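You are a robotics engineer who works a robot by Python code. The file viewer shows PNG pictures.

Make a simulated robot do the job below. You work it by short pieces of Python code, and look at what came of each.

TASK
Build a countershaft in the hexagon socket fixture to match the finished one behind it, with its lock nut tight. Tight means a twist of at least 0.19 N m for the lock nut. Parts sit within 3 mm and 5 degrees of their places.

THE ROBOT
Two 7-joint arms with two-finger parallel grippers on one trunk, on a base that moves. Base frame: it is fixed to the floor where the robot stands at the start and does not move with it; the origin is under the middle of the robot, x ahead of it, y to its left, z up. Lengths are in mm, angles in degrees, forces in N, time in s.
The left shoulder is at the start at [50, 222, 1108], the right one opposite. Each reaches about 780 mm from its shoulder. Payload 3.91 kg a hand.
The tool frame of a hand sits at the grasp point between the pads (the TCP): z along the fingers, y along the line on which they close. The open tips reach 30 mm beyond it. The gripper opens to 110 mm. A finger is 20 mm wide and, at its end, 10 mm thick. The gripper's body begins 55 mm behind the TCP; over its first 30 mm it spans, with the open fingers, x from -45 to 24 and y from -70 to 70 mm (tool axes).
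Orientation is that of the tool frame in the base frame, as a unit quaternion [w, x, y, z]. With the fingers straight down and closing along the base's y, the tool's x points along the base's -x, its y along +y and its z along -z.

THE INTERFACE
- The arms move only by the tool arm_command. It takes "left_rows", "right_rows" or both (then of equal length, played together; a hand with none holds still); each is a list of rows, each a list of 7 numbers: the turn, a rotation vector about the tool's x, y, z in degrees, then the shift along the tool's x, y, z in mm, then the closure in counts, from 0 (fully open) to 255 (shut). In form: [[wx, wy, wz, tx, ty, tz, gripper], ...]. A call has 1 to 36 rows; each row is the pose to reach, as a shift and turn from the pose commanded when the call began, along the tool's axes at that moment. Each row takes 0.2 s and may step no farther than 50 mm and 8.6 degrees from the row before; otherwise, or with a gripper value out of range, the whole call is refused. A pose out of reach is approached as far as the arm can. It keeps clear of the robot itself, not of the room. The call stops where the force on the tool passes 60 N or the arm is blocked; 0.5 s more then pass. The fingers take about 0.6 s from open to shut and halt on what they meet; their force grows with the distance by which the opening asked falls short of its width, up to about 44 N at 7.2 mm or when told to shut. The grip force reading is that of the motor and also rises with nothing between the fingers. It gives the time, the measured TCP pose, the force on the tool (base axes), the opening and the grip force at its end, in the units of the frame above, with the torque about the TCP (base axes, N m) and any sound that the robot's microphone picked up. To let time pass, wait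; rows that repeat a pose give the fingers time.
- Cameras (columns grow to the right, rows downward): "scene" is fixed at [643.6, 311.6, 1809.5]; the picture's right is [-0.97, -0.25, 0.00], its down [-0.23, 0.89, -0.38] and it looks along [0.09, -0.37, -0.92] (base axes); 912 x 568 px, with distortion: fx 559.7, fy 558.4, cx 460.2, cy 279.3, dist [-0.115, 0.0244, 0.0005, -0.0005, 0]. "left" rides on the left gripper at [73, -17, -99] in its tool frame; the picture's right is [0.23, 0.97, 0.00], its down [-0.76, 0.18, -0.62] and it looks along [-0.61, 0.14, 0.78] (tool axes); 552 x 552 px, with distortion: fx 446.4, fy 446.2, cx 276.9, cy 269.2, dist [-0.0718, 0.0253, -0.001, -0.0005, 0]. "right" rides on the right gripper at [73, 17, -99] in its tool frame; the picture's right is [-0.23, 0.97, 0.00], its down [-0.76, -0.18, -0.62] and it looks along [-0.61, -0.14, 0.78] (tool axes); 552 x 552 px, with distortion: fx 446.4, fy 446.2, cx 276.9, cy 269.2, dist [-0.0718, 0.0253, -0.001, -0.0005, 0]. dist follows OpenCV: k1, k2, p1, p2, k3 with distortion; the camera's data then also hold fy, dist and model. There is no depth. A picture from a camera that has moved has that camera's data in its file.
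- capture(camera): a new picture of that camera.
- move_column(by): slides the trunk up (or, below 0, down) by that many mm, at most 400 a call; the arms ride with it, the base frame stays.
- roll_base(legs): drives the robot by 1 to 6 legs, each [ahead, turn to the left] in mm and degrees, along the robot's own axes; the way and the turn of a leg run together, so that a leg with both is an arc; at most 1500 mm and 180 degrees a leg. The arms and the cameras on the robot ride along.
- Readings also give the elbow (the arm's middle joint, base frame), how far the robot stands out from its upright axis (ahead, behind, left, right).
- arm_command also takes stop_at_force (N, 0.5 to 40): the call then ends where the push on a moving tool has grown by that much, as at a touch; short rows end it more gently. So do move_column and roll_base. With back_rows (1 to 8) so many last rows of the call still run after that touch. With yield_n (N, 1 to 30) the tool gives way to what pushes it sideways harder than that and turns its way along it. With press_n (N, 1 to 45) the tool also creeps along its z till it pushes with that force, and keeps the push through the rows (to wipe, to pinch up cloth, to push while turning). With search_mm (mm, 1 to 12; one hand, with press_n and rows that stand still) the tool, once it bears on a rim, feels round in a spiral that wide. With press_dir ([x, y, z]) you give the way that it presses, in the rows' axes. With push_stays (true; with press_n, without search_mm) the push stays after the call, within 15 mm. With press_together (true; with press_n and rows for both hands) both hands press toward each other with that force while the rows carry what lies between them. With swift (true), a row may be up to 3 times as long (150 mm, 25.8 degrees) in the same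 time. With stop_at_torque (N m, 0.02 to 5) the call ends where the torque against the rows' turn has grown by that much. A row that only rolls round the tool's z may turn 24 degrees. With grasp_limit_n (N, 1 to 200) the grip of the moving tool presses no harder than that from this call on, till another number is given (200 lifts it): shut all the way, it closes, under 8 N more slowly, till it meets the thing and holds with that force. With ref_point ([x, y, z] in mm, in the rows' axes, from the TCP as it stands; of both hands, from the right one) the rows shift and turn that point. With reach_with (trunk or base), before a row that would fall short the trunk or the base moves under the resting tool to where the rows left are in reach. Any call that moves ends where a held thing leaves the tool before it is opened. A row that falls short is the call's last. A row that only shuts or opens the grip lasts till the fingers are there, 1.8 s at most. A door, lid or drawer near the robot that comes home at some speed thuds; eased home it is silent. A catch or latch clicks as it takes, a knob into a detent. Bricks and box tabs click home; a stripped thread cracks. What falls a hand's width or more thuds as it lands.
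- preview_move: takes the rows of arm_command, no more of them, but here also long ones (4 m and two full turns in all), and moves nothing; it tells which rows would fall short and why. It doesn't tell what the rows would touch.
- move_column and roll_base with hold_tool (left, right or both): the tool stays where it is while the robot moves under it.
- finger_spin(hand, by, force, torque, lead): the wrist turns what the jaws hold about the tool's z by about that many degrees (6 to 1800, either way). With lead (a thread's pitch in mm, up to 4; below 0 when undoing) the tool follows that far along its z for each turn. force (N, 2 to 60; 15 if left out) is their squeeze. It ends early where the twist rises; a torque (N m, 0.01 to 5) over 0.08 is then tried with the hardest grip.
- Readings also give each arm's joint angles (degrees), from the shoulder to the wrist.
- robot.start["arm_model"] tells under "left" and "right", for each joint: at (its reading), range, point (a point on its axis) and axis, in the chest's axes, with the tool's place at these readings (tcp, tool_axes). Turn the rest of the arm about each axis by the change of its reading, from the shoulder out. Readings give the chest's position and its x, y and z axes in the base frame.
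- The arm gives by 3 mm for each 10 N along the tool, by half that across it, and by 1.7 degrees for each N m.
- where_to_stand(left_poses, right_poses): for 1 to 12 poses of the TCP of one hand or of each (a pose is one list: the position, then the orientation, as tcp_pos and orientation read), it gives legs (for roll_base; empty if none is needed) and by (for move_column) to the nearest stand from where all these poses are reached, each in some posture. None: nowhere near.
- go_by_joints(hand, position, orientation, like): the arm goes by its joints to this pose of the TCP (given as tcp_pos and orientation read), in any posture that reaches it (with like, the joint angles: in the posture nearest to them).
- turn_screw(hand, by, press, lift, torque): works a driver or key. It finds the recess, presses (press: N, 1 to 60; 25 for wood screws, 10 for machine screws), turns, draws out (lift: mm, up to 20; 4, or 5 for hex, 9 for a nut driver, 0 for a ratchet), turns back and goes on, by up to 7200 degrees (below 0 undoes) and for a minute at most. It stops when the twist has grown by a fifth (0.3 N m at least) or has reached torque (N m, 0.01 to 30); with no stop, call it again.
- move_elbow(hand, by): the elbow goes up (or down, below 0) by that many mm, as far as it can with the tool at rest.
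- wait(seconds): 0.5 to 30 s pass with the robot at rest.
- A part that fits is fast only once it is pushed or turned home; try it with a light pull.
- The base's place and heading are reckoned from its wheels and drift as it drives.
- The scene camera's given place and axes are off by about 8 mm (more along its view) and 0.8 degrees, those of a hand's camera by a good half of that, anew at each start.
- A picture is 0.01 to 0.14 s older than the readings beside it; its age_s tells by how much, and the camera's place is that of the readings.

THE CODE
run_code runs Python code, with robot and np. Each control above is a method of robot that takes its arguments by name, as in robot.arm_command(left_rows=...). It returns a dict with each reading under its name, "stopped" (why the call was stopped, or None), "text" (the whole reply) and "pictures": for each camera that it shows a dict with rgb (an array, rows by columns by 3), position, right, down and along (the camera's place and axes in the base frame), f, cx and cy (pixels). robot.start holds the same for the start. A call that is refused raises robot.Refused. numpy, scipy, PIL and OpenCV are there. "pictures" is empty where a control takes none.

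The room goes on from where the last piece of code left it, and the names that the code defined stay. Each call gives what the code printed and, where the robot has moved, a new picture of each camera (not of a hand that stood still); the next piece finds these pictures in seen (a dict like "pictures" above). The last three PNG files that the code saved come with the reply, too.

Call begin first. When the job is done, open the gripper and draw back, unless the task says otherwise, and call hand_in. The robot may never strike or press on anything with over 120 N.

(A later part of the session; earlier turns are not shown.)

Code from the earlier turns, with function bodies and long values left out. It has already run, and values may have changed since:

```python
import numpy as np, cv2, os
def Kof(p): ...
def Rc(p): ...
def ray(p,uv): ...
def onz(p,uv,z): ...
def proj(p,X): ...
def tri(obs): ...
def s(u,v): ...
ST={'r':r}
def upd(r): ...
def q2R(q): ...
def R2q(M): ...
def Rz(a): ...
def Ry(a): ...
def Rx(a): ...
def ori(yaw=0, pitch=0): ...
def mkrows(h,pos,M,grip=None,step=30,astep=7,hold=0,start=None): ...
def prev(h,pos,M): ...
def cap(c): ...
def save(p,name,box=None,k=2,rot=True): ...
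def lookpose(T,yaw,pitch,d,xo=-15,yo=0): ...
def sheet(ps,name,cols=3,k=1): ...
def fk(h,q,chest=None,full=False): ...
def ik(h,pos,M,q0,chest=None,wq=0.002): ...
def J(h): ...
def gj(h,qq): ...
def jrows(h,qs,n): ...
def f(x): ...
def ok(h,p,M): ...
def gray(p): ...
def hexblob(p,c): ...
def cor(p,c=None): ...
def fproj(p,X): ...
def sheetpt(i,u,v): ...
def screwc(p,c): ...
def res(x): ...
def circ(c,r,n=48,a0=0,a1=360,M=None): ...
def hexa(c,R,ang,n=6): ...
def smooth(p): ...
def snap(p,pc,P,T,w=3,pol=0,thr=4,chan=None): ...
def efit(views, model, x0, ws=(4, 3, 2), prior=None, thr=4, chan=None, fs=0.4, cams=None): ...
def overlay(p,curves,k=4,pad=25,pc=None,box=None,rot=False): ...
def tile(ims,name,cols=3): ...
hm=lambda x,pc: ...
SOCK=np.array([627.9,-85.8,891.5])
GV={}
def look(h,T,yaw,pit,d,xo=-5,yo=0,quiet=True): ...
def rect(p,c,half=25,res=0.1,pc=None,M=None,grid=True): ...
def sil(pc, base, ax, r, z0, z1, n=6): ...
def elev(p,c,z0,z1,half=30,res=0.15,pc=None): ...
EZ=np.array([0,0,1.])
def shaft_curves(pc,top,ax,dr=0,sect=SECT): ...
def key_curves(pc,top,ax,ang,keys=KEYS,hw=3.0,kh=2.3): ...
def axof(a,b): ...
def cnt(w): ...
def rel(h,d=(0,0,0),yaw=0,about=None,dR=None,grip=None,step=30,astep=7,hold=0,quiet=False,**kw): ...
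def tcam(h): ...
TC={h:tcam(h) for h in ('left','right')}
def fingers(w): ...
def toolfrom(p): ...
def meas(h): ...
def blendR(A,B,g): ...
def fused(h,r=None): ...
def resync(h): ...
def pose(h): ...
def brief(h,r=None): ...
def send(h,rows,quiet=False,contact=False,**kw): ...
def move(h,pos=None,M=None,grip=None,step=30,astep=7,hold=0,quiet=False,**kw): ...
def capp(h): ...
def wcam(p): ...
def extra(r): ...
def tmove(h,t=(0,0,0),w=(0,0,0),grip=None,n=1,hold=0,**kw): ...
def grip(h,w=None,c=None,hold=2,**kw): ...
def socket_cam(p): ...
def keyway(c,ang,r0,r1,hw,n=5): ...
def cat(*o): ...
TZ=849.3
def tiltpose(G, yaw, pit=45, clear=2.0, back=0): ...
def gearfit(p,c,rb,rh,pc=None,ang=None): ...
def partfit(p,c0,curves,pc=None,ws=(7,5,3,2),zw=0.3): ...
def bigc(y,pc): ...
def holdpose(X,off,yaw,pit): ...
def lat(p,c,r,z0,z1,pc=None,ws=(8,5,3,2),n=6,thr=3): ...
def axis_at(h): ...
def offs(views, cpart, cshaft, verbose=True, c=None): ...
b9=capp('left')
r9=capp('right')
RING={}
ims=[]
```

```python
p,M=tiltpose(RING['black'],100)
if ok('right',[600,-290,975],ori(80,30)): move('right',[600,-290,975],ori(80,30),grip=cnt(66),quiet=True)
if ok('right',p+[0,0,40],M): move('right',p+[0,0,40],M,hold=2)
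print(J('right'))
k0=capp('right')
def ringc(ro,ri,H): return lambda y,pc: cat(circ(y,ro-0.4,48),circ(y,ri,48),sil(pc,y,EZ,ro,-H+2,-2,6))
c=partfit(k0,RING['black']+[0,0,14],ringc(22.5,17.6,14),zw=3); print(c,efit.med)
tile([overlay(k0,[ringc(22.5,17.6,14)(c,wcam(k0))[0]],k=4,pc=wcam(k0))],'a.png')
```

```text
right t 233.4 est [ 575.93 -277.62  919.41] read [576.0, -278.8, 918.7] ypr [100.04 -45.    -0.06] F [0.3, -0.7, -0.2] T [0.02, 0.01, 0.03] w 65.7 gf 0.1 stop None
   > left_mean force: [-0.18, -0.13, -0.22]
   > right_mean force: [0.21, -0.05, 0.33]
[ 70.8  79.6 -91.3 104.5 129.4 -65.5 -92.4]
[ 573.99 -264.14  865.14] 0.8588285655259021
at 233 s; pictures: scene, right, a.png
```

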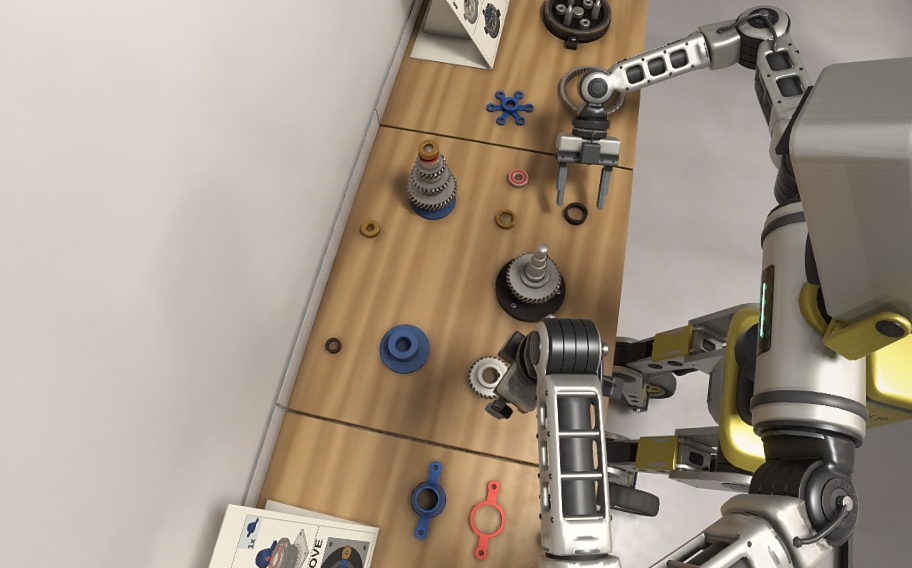

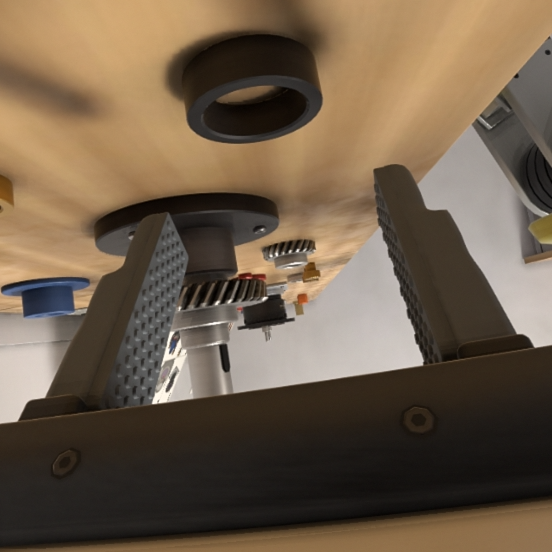

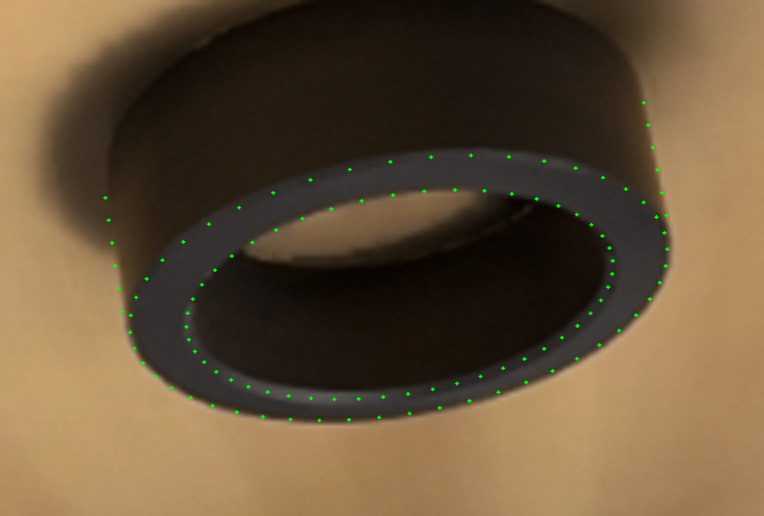

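```python
for uv in [(267,193),(168,213),(375,169)]: print(onz(TC['right'],uv,30))
move('right',p+[0,0,7],M,step=10,hold=1,stop_at_force=4,quiet=True)
r=rel('right',(0,0,-13),step=1.0,stop_at_force=2.5)
rel('right',(0,0,1.2),hold=3)
k1=capp('right')
c=partfit(k1,RING['black']+[0,0,14],ringc(22.5,17.6,14),zw=0.3); print(c,efit.med,k1['Rt'].T@(c-k1['tcp']))
print('corner',k1['tcp']+k1['Rt']@[10,0,30])
tile([overlay(k1,[ringc(22.5,17.6,14)(c,wcam(k1))[0]]+[k1['tcp']+f_@k1['Rt'].T for f_ in fingers(67.7)],k=4,pc=wcam(k1))],'a.png')
```

```text
[ 9.02 -1.07 30.  ]
[  9.53 -34.97  30.  ]
[ 9.44 33.8  30.  ]
right t 237.5 est [ 576.4 -277.7  879.2] read [576.4, -277.7, 879.2] ypr [ 99.97 -44.91   0.09] F [-0.2, -1.0, 0.9] T [0.0, 0.0, 0.02] w 66.1 gf 0.6 stop stopped in row 9 (right hand): the force on the tool changed by as much as was asked; the commanded pose now lies on the row's line, as far along as the tool got
   > stopped in row 9 (right hand): the force on the tool changed by as much as was asked; the commanded pose now lies on the row's line, as far along as the tool got
right t 238.4 est [ 576.5 -277.7  879.3] read [576.6, -277.7, 878.2] ypr [100.01 -44.9   -0.01] F [0.1, 0.1, -0.6] T [-0.04, 0.01, 0.01] w 65.7 gf 0.0 stop None
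   > left_mean force: [-0.06, 0.22, 0.2]
   > right_mean force: [0.13, 0.35, -0.14]
[ 574.67 -263.96  863.78] 0.28128346582205316 [ 1.14 -0.58 20.77]
corner [ 574.06 -263.82  850.99]
at 238 s; pictures: scene, right, a.png
```

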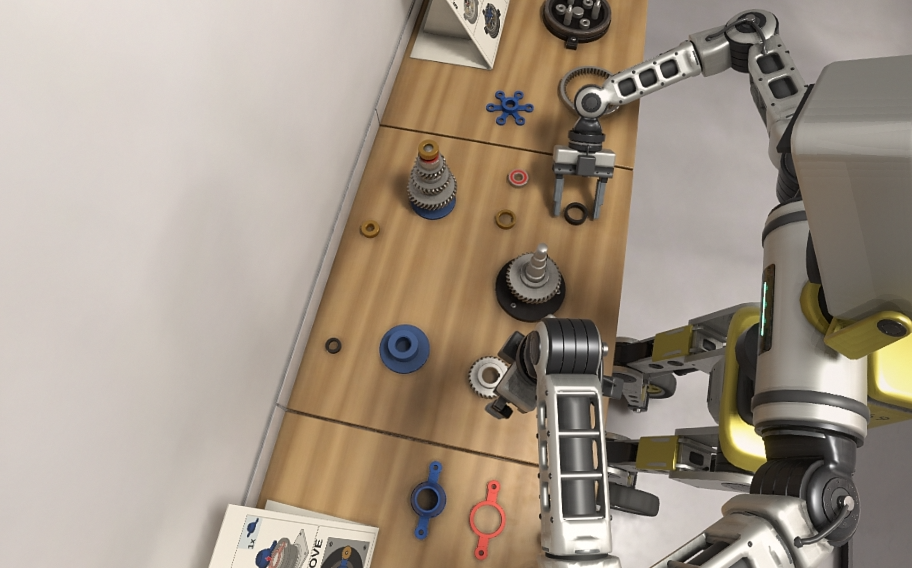

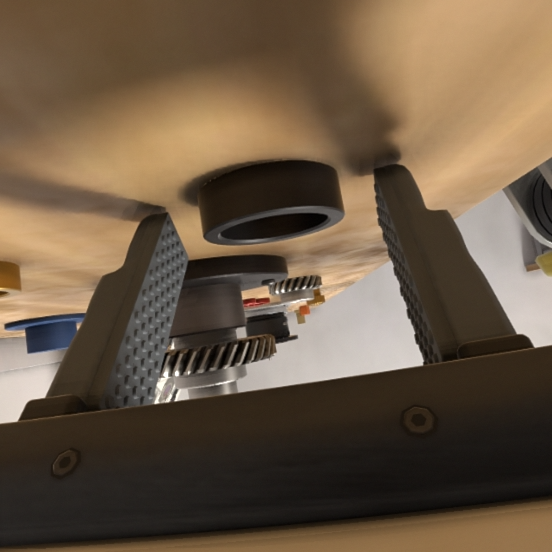

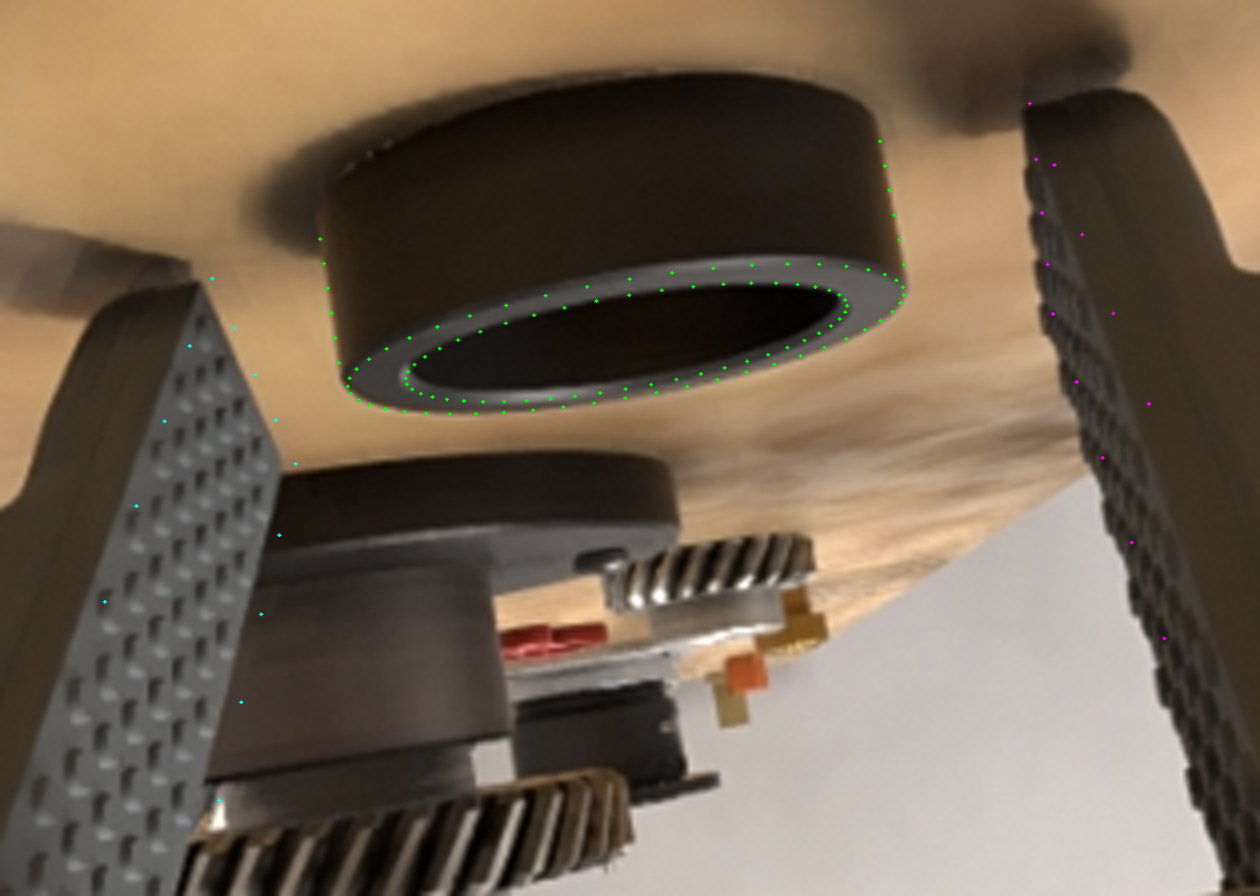

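```python
grip('right',w=52,hold=1,quiet=True)
grip('right',c=255,hold=3,contact=True)
rel('right',(0,0,25),step=6,hold=2)
k2=capp('right')
c=partfit(k2,k2['tcp']+k2['Rt']@[1.1,-0.6,20.8],ringc(22.5,17.6,14),zw=0.3); HK=k2['Rt'].T@(c-k2['tcp']); print(efit.med,HK)
p,M=holdpose([590,-240,1075],HK,95,45)
if ok('right',p,M): move('right',p,M,step=25,quiet=True)
p,M=holdpose([SOCK[0],SOCK[1],1062],HK,92,45)
if ok('right',p,M): move('right',p,M,step=18,hold=2)
k3=capp('right')
tile([elev(k3,SOCK,950,1075,half=35,res=0.12)],'a.png')
```

```text
right t 240.4 est [ 576.53 -277.7   878.93] read [576.7, -277.7, 878.1] ypr [100.03 -44.9   -0.05] F [0.3, 1.2, 0.1] T [0.02, 0.0, -0.03] w 43.6 gf 44.8 stop None
   > left_mean force: [0.07, -0.28, 0.02]
   > right_mean force: [0.19, 0.06, 0.13]
right t 241.9 est [ 576.1  -277.68  904.38] read [574.8, -277.6, 905.7] ypr [100.03 -44.9   -0.06] F [0.3, -0.1, -0.6] T [0.0, 0.05, 0.01] w 43.6 gf 44.8 stop None
   > left_mean force: [-0.19, -0.02, -0.17]
   > right_mean force: [-0.25, -0.26, -0.83]
0.3397333180583716 [ 0.98 -1.05 20.95]
right t 246.4 est [ 627.48  -99.76 1077.41] read [628.0, -99.0, 1077.0] ypr [ 92.03 -45.04   0.01] F [0.9, 0.3, -0.7] T [0.0, 0.01, -0.01] w 43.6 gf 43.7 stop None
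   > left_mean force: [0.15, -0.02, -0.3]
   > right_mean force: [0.1, 0.12, -0.6]
at 246 s; pictures: scene, right, a.png
```

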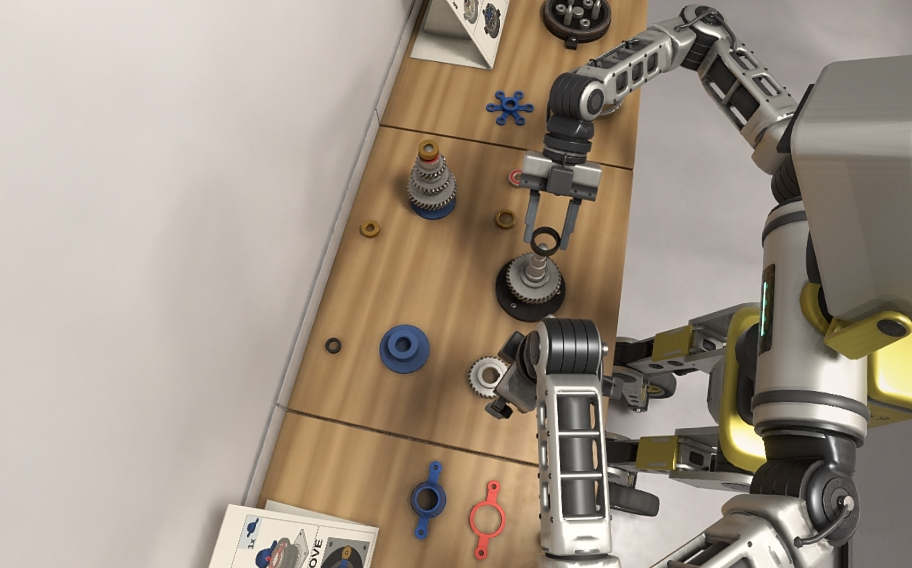

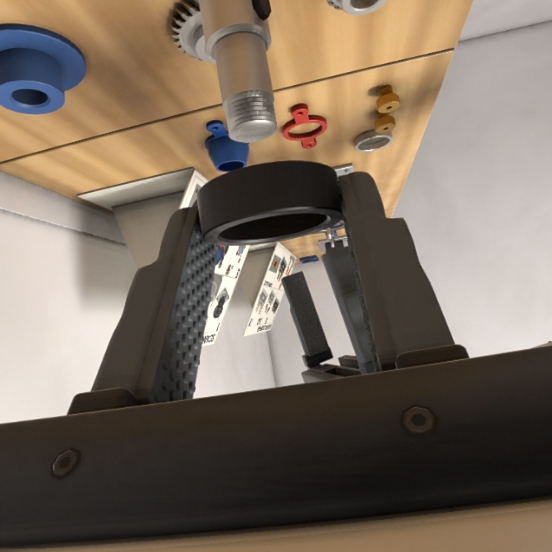

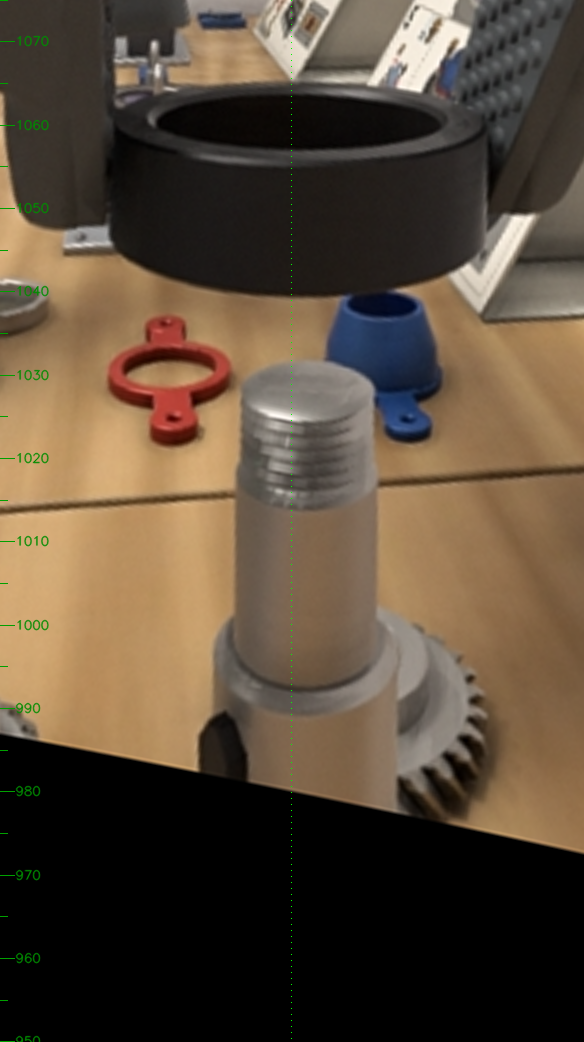

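```python
rel('right',(1.0,0,0),quiet=True)
rel('right',(0,0,-66),step=5,hold=2,stop_at_force=3)
p,M=lookpose([SOCK[0],SOCK[1],968],-45,42,135,xo=-25); print(p)
if ok('left',p+[0,25,15],M): move('left',p+[0,25,15],M,quiet=True)
if ok('left',p,M): move('left',p,M,hold=2)
k4=capp('right'); l4=capp('left')
tile([elev(k4,SOCK,920,1035,half=35,res=0.12),elev(l4,SOCK,920,1035,half=35,res=0.12)],'a.png')
```

```text
right t 250.3 est [ 628.37  -99.55 1011.18] read [628.0, -98.6, 1010.7] ypr [ 92.08 -45.09   0.03] F [-0.6, 0.8, -1.0] T [0.0, 0.01, -0.04] w 43.6 gf 43.3 stop None
   > left_mean force: [0.12, -0.09, 0.11]
   > right_mean force: [0.2, 0.82, -0.73]
[ 550.89   -8.79 1051.6 ]
left t 252.8 est [ 550.45   -8.53 1051.24] read [548.7, -7.5, 1049.8] ypr [-44.93 -42.04   0.02] F [0.2, -0.5, 0.0] T [0.03, -0.01, 0.0] w 109.6 gf 0.0 stop None
   > left_mean force: [-0.17, -0.55, -0.55]
   > right_mean force: [0.16, 0.26, -0.56]
at 253 s; pictures: scene, right, left, a.png
```

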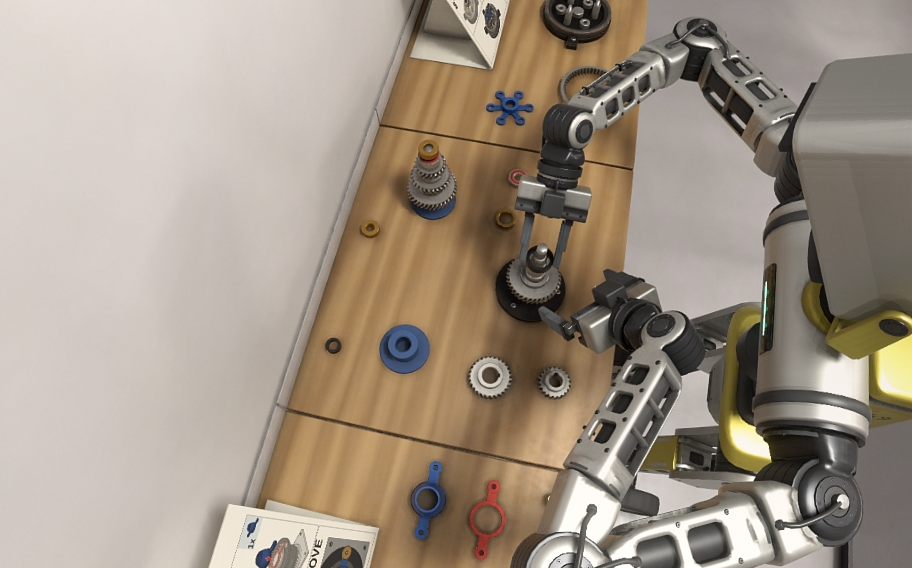

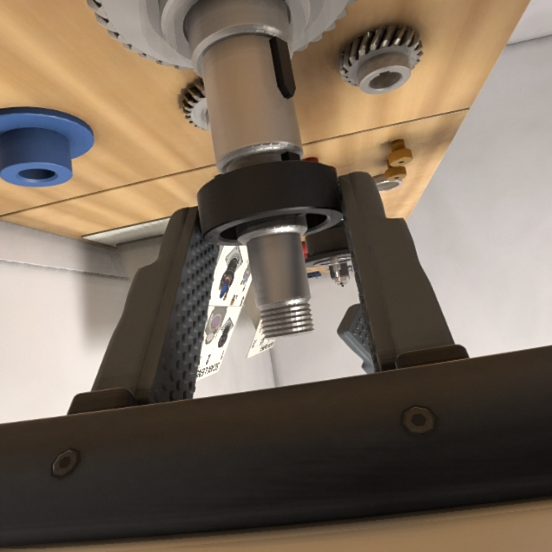

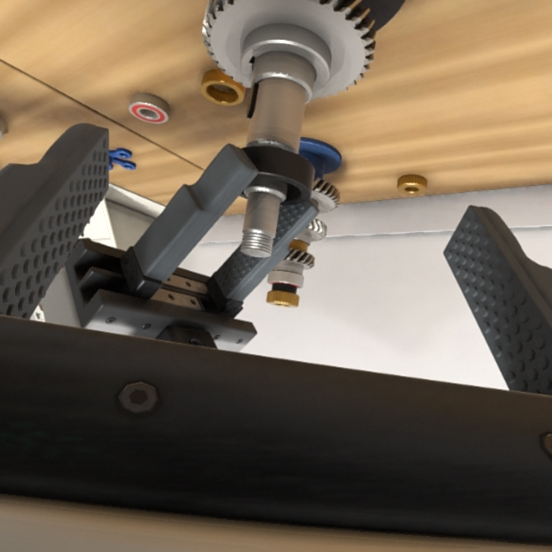

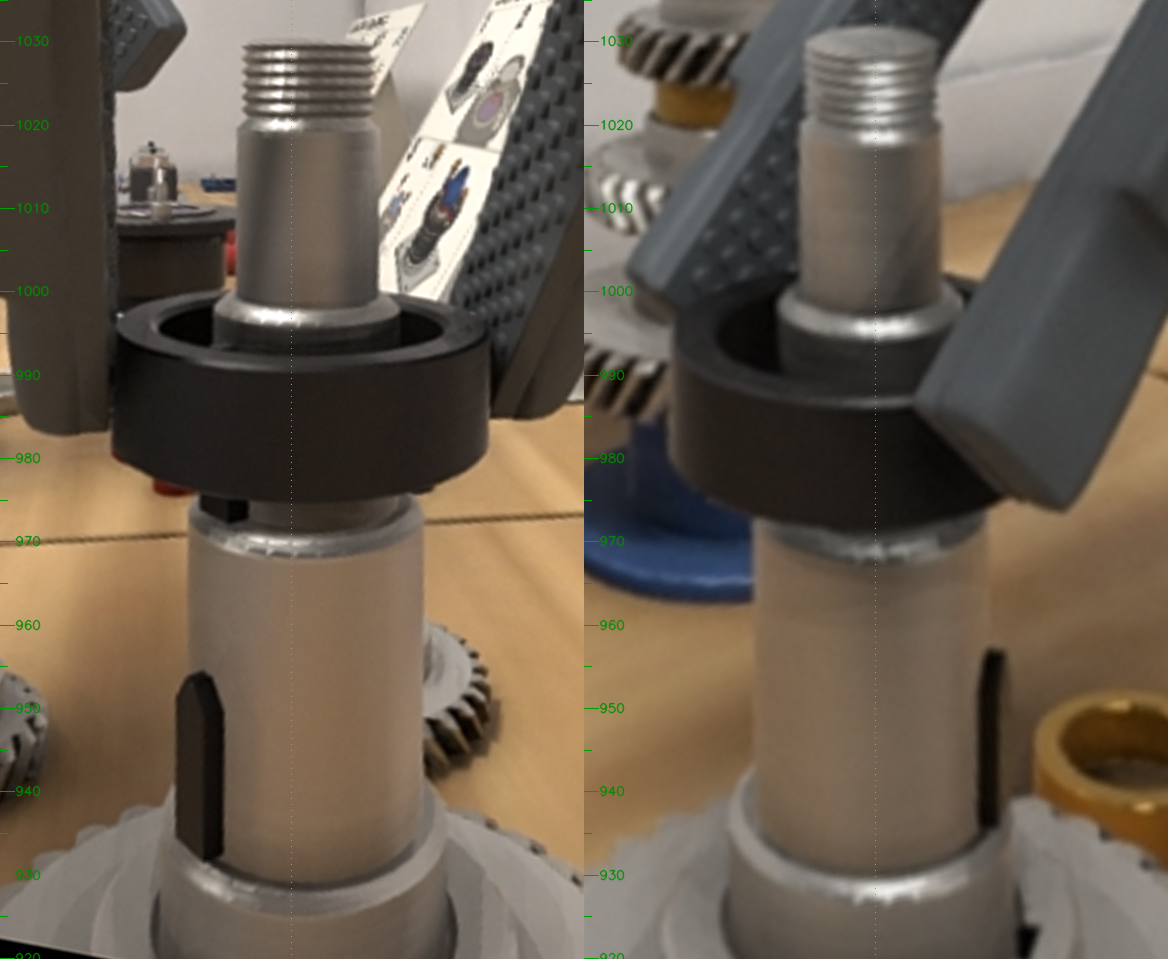

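```python
rel('right',(0.4,-2.6,0),quiet=True)
rel('right',(0,0,-17),step=3,hold=3,stop_at_force=3)
k5=capp('right'); l5=capp('left')
tile([elev(k5,SOCK,925,1005,half=30,res=0.08),elev(l5,SOCK,925,1005,half=30,res=0.08)],'a.png')
```

```text
right t 255.2 est [ 628.72 -101.99  994.76] read [628.8, -101.7, 996.5] ypr [ 92.11 -45.12   0.04] F [0.8, 0.6, -1.2] T [-0.01, -0.02, 0.0] w 43.6 gf 43.8 stop None
   > left_mean force: [0.09, -0.08, -0.01]
   > right_mean force: [-0.12, 0.13, -0.64]
at 255 s; pictures: scene, right, a.png
```

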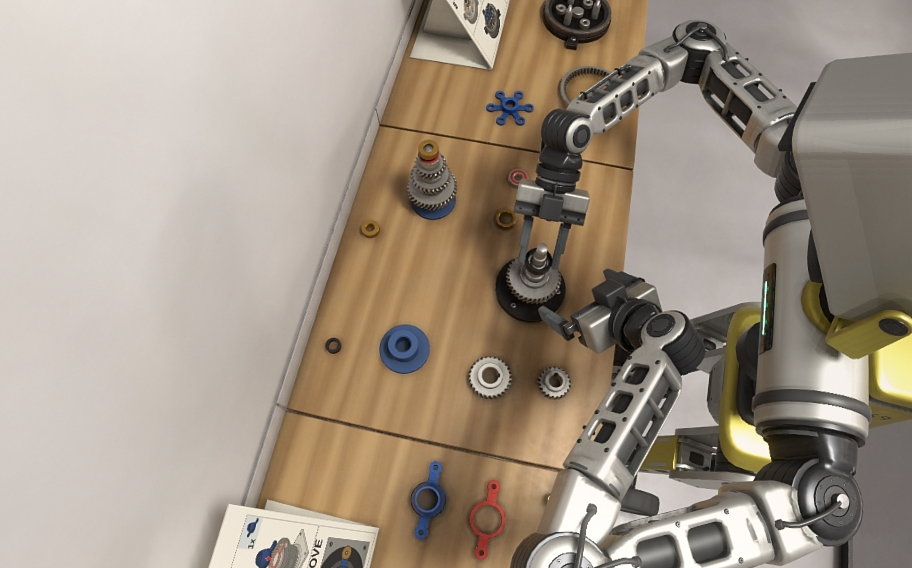

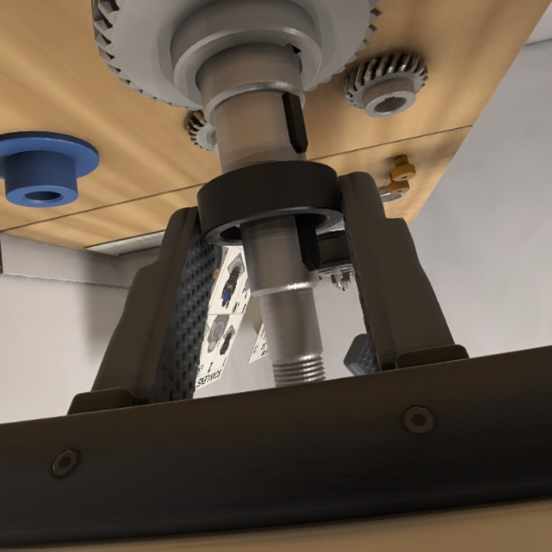

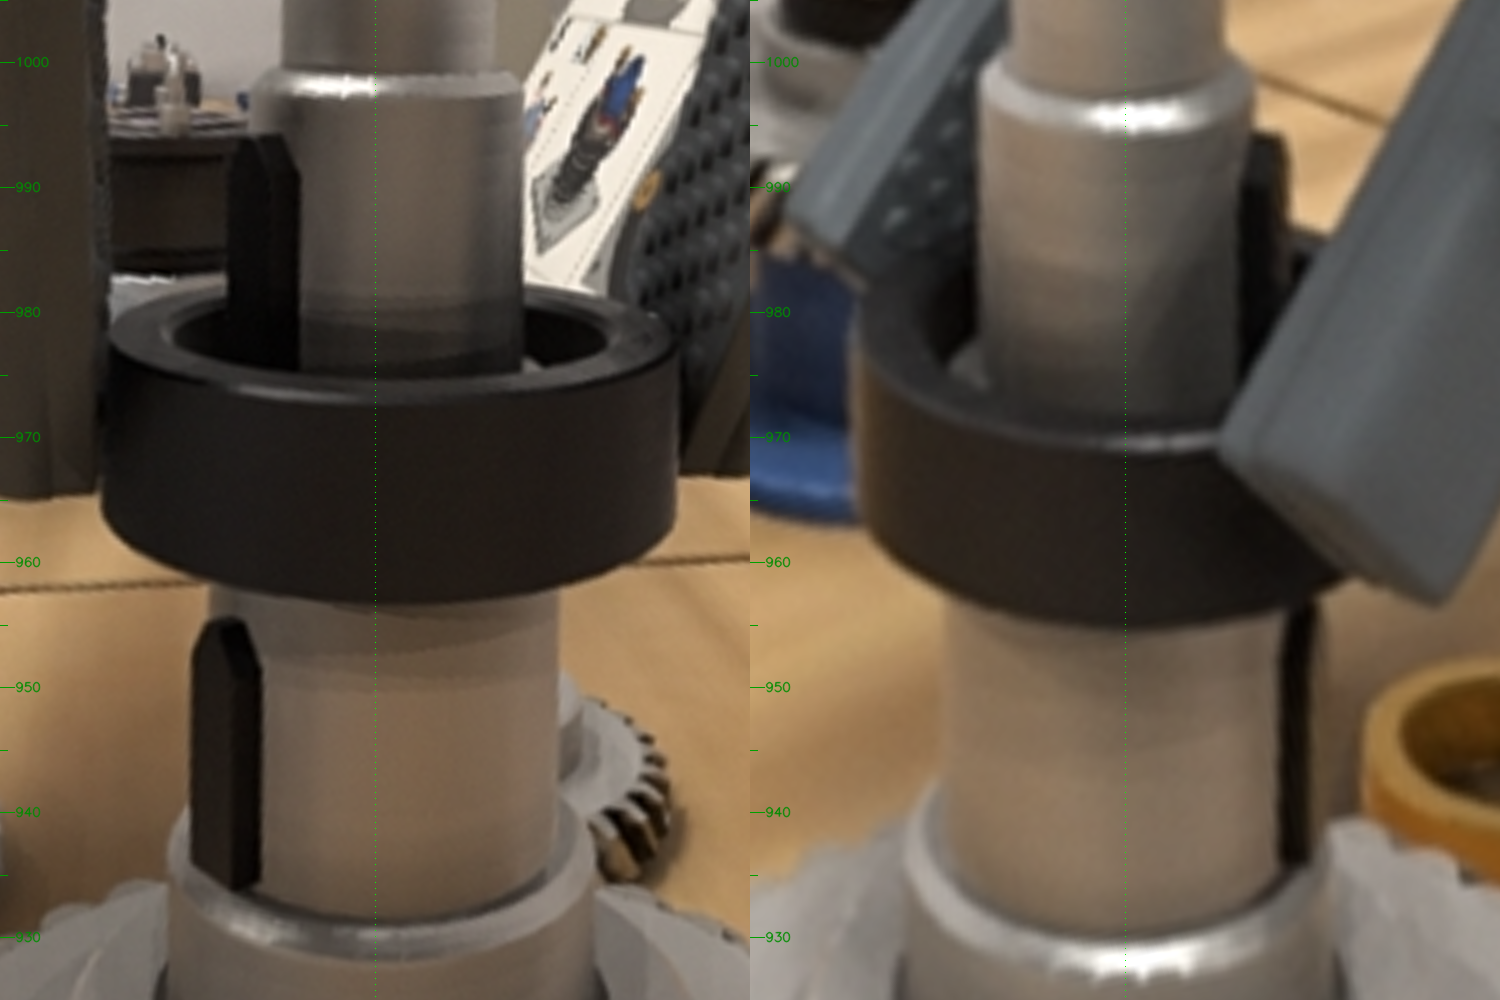

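```python
print(toolfrom(k4)[0],toolfrom(k5)[0],toolfrom(k5)[0]-toolfrom(k4)[0])
rel('right',(-0.3,1.2,-21),step=2,hold=3,stop_at_force=3)
k6=capp('right'); l6=capp('left'); print(toolfrom(k6)[0])
tile([elev(k6,SOCK,915,985,half=30,res=0.08),elev(l6,SOCK,915,985,half=30,res=0.08)],'a.png')
```

```text
[ 628.67  -98.85 1011.76] [ 628.58 -101.38  994.71] [ -0.09  -2.53 -17.06]
right t 258.2 est [ 628.55 -100.95  973.89] read [629.1, -101.6, 974.4] ypr [ 92.12 -45.14   0.05] F [-0.3, -0.7, -0.7] T [-0.01, -0.04, -0.01] w 43.6 gf 44.0 stop None
   > left_mean force: [0.0, 0.01, -0.07]
   > right_mean force: [-0.18, 0.21, -0.92]
[ 628.64 -100.47  973.68]
at 258 s; pictures: scene, right, a.png
```

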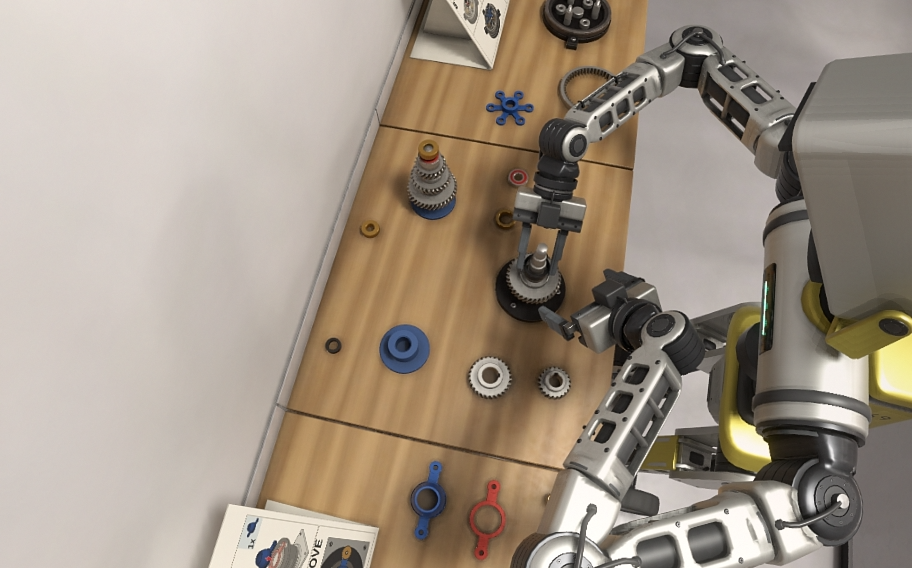

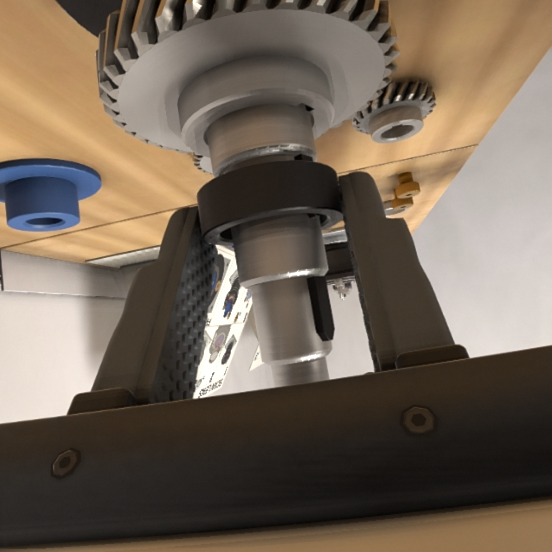

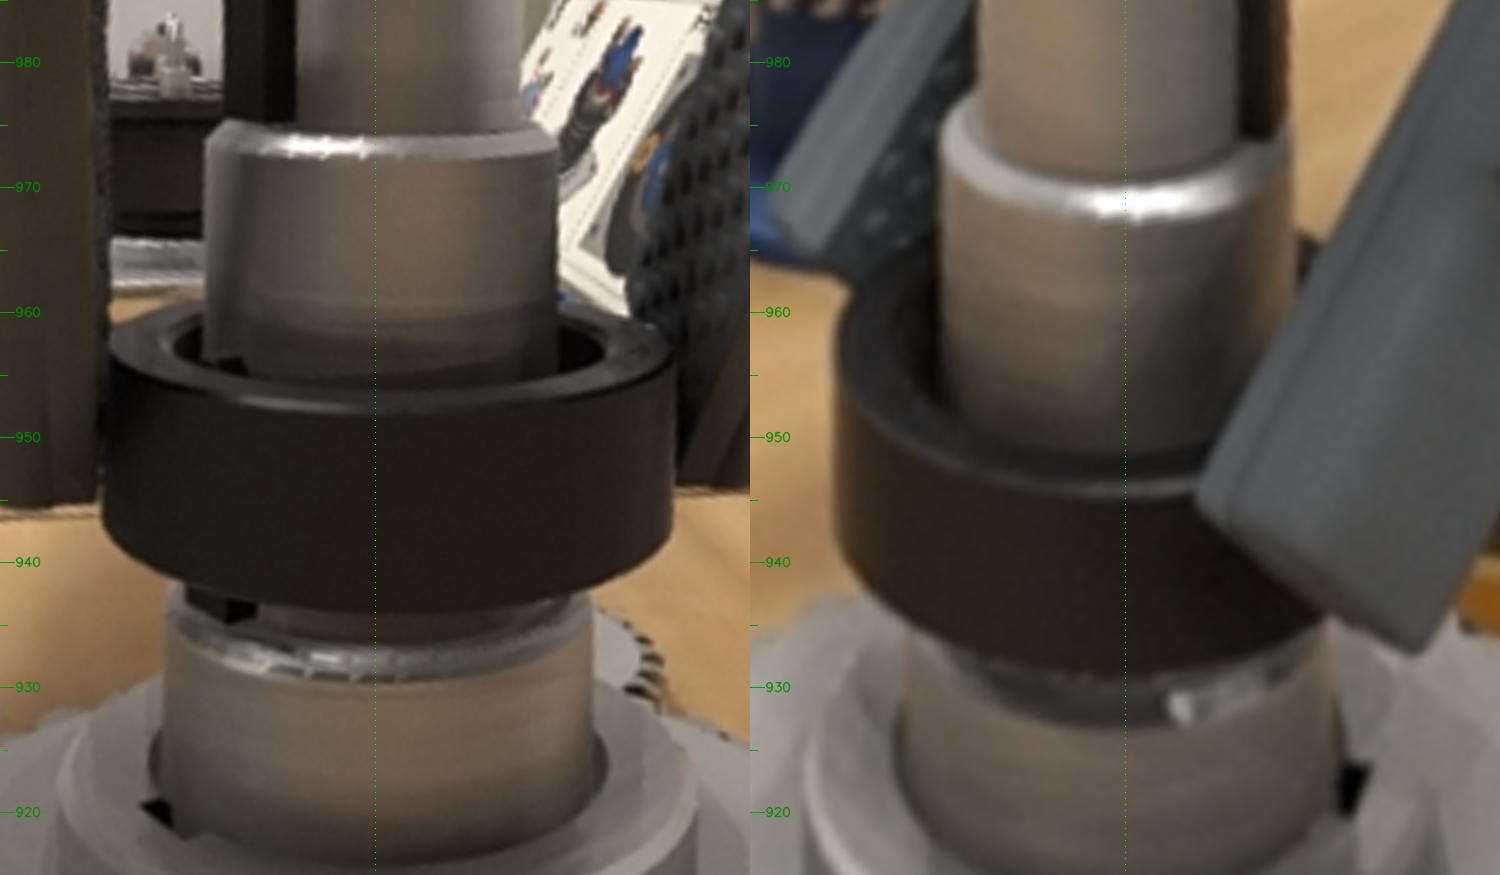

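```python
rel('right',(-0.45,0.35,0),quiet=True)
rel('right',(0,0,-24),step=1.5,hold=1,stop_at_force=7,contact=True)
k7=capp('right'); l7=capp('left'); print(toolfrom(k7)[0])
tile([elev(k7,SOCK,905,975,half=30,res=0.08),elev(l7,SOCK,905,975,half=30,res=0.08)],'a.png')
```

```text
right t 262.4 est [ 627.4 -100.4  955.6] read [627.4, -100.4, 955.6] ypr [ 92.21 -45.26  -0.04] F [-0.6, -0.2, 0.2] T [0.01, 0.01, 0.01] w 43.6 gf 44.2 stop stopped in row 17 (right hand): the force on the tool changed by as much as was asked; the commanded pose now lies on the row's line, as far along as the tool got
   > stopped in row 17 (right hand): the force on the tool changed by as much as was asked; the commanded pose now lies on the row's line, as far along as the tool got
[ 628.39 -100.35  955.24]
at 262 s; pictures: scene, right, a.png
```

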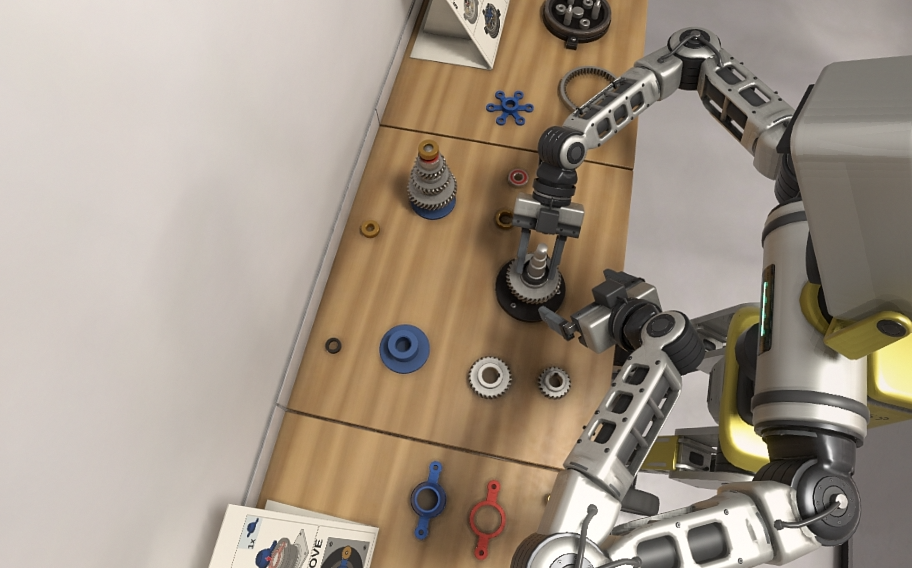

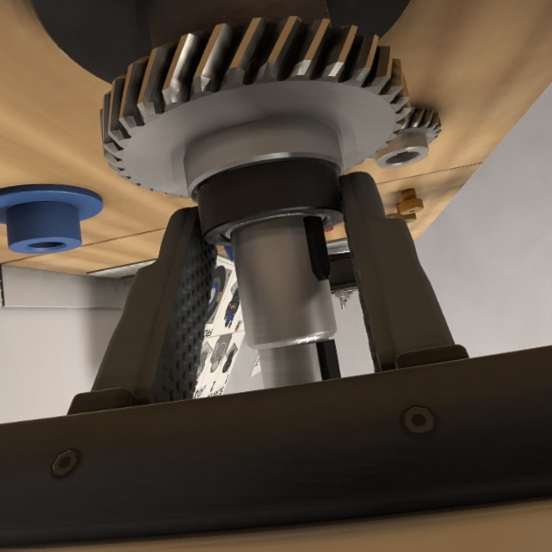

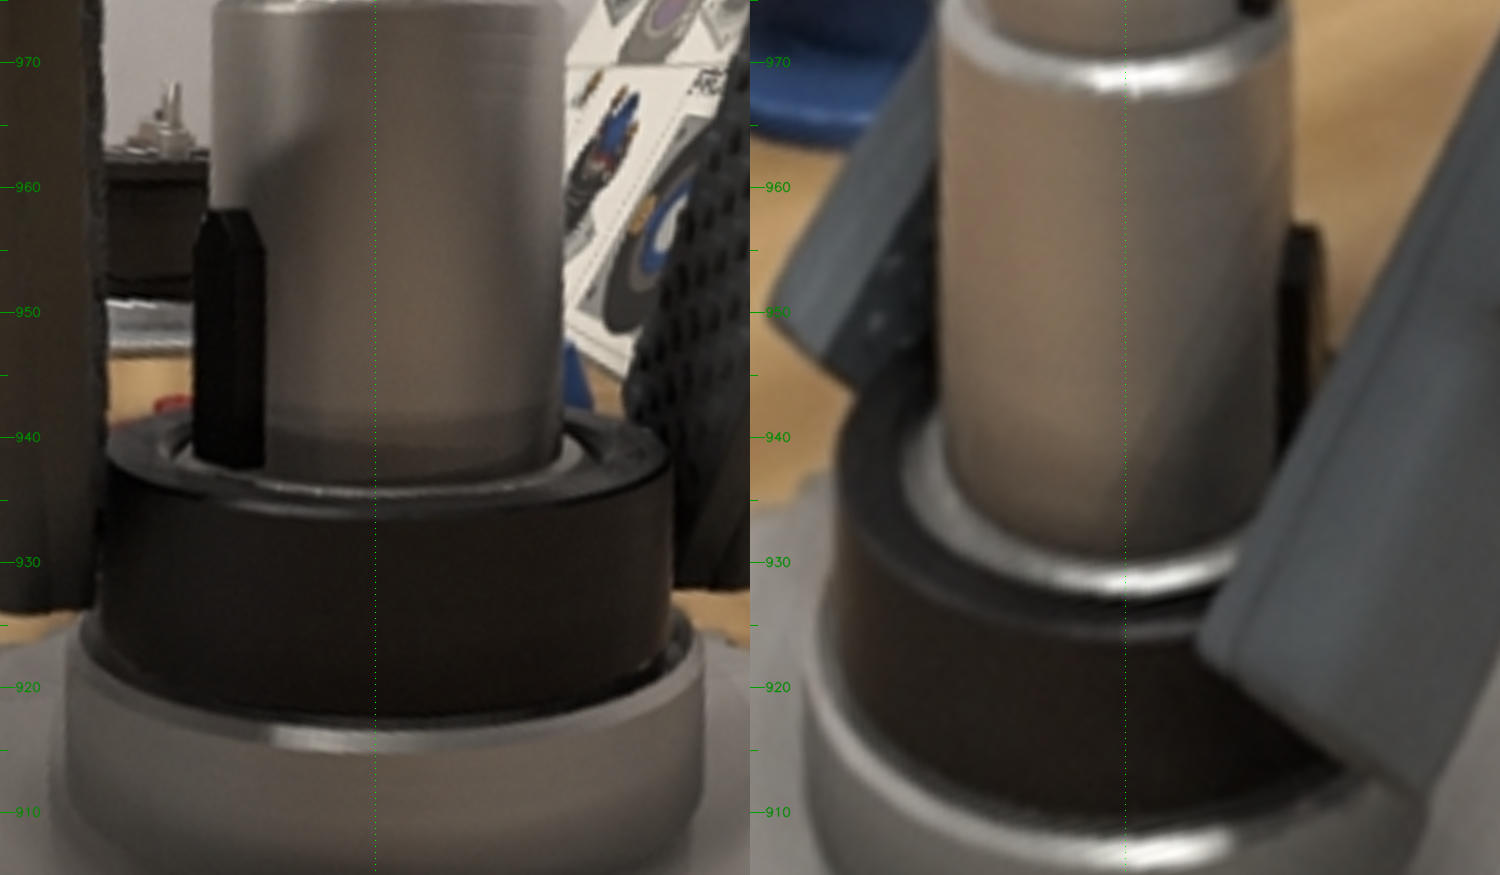

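```python
grip('right',w=70,hold=3)
tmove('right',(0,0,-60),n=5,quiet=True)
move('right',[670,-210,1070],ori(110,35),grip=0,quiet=True)
move('left',[580,60,1030],ori(-40,25),quiet=True)
GV['mid2']=[look('left',[660,97,873],-40,5,90)]
p=GV['mid2'][0]
y=efit([p],lambda y,pc: cat(circ([y[0],y[1],TZ+24],y[2],60,215,530),circ([y[0],y[1],TZ+24],y[3])),[660,97,15.2,21.3],ws=(6,4,3,2)); print(y,efit.med); GM=np.r_[y[:2],TZ]
k=efit([p],lambda k,pc: keyway(GM+[0,0,24],k[0],15.2,k[1],k[2]),[193.7,17,3.3],ws=(3,2),thr=15); print(k)
for p in GV['mid']:
    y=efit([p],lambda y,pc: cat(circ([y[0],y[1],TZ+24],y[2],60,215,530),circ([y[0],y[1],TZ+24],y[3])),[660,97,15.2,21.3],ws=(6,4,3,2)); print(y,efit.med)
tile([rect(GV['mid2'][0],GM+[0,0,24],half=30,res=0.1)],'a.png')
for G,yy in ((GM,-40),([628,-86,1045],-21),([628,-86,939],-21)):
    p,M=tiltpose(G,yy); q,e=ik('left',p,M,J('left')); print(yy,p,q,round(e,1))
```

```text
right t 263.5 est [ 627.35 -100.45  955.6 ] read [627.3, -100.5, 955.6] ypr [ 92.21 -45.26  -0.04] F [-0.7, 0.3, -1.2] T [0.03, 0.02, -0.04] w 69.8 gf 0.0 stop None
   > left_mean force: [-0.16, 0.09, -0.06]
   > right_mean force: [0.07, -0.04, -0.04]
[659.65  96.83  14.5   21.84] 0.24185885042840785
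[196.21  16.55   3.31]
[659.98  97.42  15.28  21.24] 0.10552970987990255
[660.82  96.12  15.3   21.28] 0.11102188586015088
[660.13  95.74  15.23  21.23] 0.10960080051269083
-40 [648.82 105.92 879.58] [  50.98   54.45  -80.67  123.52 -149.8    46.02 -137.75] 0.0
-21 [ 614.8   -80.93 1075.28] [ 111.08    7.19  -98.62  118.83 -120.3    77.55  -81.4 ] 0.0
-21 [614.8  -80.93 969.28] [  97.27    3.99 -109.73  117.55 -138.88   77.01  -74.07] 0.0
at 269 s; pictures: scene, right, left, a.png
```

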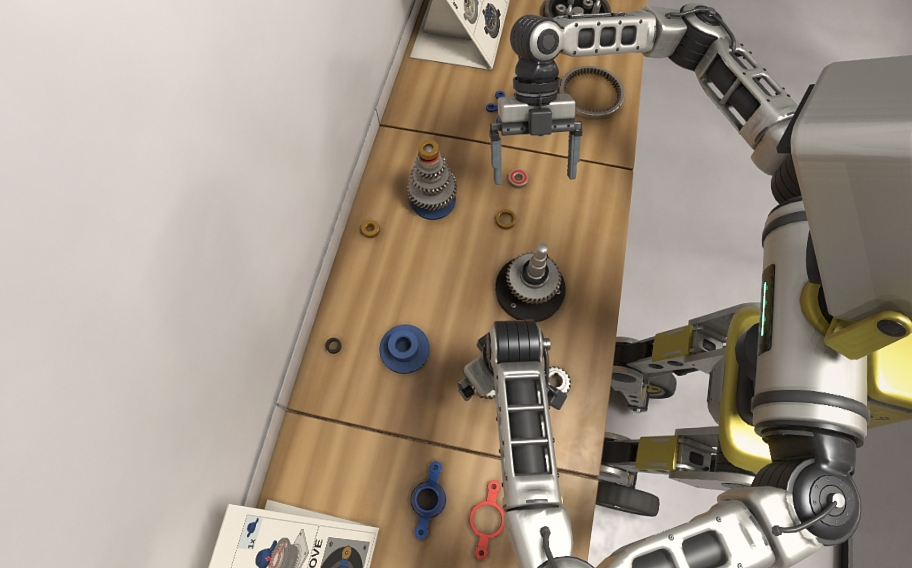

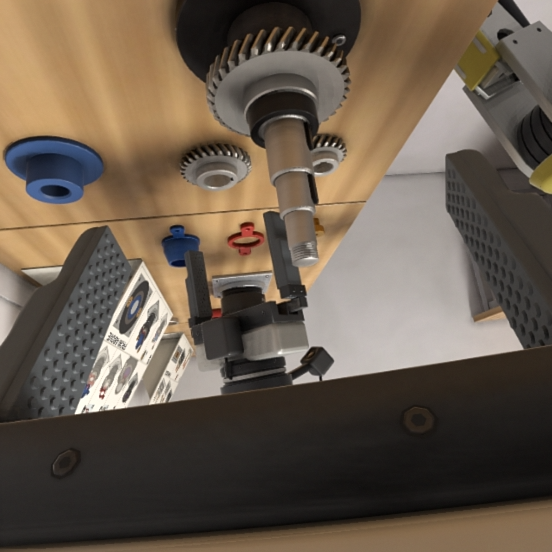

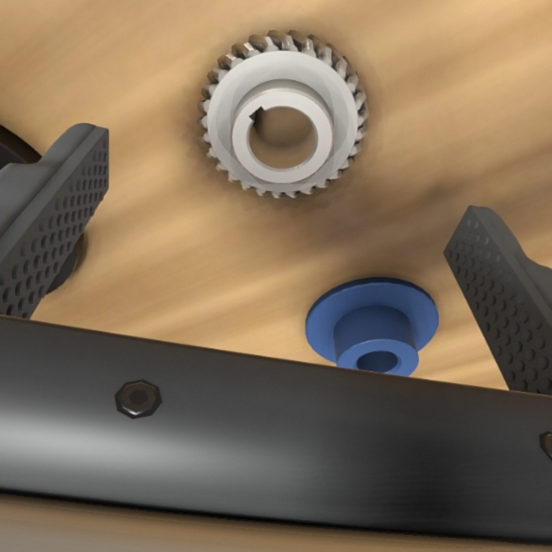

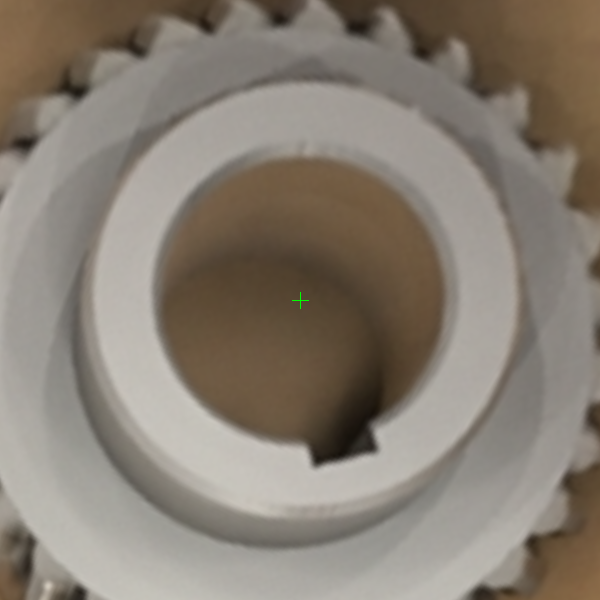

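```python
GM=np.array([660.2,96.4,TZ])
p,M=tiltpose(GM,-40)
if ok('left',p+[0,0,45],M): move('left',p+[0,0,45],M,grip=cnt(96),hold=1,quiet=True)
if ok('left',p,M):
    move('left',p+[0,0,6],M,step=10,hold=1,stop_at_force=4,quiet=True)
    if not ST['r']['stopped']:
        r=rel('left',(0,0,-12),step=1.0,stop_at_force=2.5)
        rel('left',(0,0,1.5),hold=3)
print(J('left'))
m1=capp('left')
def midc(y,pc): return cat(circ(y,15.25,60),circ(y,21.25,60),sil(pc,y,EZ,22,-8,-2,4))
c=partfit(m1,GM+[0,0,24],midc); print(c,efit.med, m1['Rt'].T@(c-m1['tcp']))
print('corner',m1['tcp']+m1['Rt']@[10,0,30])
tile([overlay(m1,[midc(c,wcam(m1))[0],circ(c-[0,0,10],38)[0],circ(c-[0,0,24],38)[0]],k=3,pc=wcam(m1))],'a.png')
```

```text
left t 275.2 est [649.3 104.9 878.4] read [649.3, 104.9, 878.4] ypr [-39.74 -45.     0.01] F [1.6, 0.0, 1.0] T [-0.01, 0.0, 0.01] w 96.5 gf 0.0 stop stopped in row 11 (left hand): the force on the tool changed by as much as was asked; the commanded pose now lies on the row's line, as far along as the tool got
   > stopped in row 11 (left hand): the force on the tool changed by as much as was asked; the commanded pose now lies on the row's line, as far along as the tool got
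left t 276.1 est [648.55 105.65 879.65] read [647.8, 106.4, 879.4] ypr [-39.74 -45.     0.01] F [-0.1, -0.1, -0.9] T [0.02, 0.01, 0.01] w 96.5 gf 0.1 stop None
   > left_mean force: [0.0, 0.39, 0.1]
   > right_mean force: [-0.06, 0.06, -0.01]
[  69.5   54.4 -102.1  123.7 -154.9   40.8 -123.1]
[658.33  97.87 873.22] 0.275049935597495 [-4.29  0.27 13.38]
corner [659.43  96.61 851.37]
at 276 s; pictures: scene, left, a.png
```

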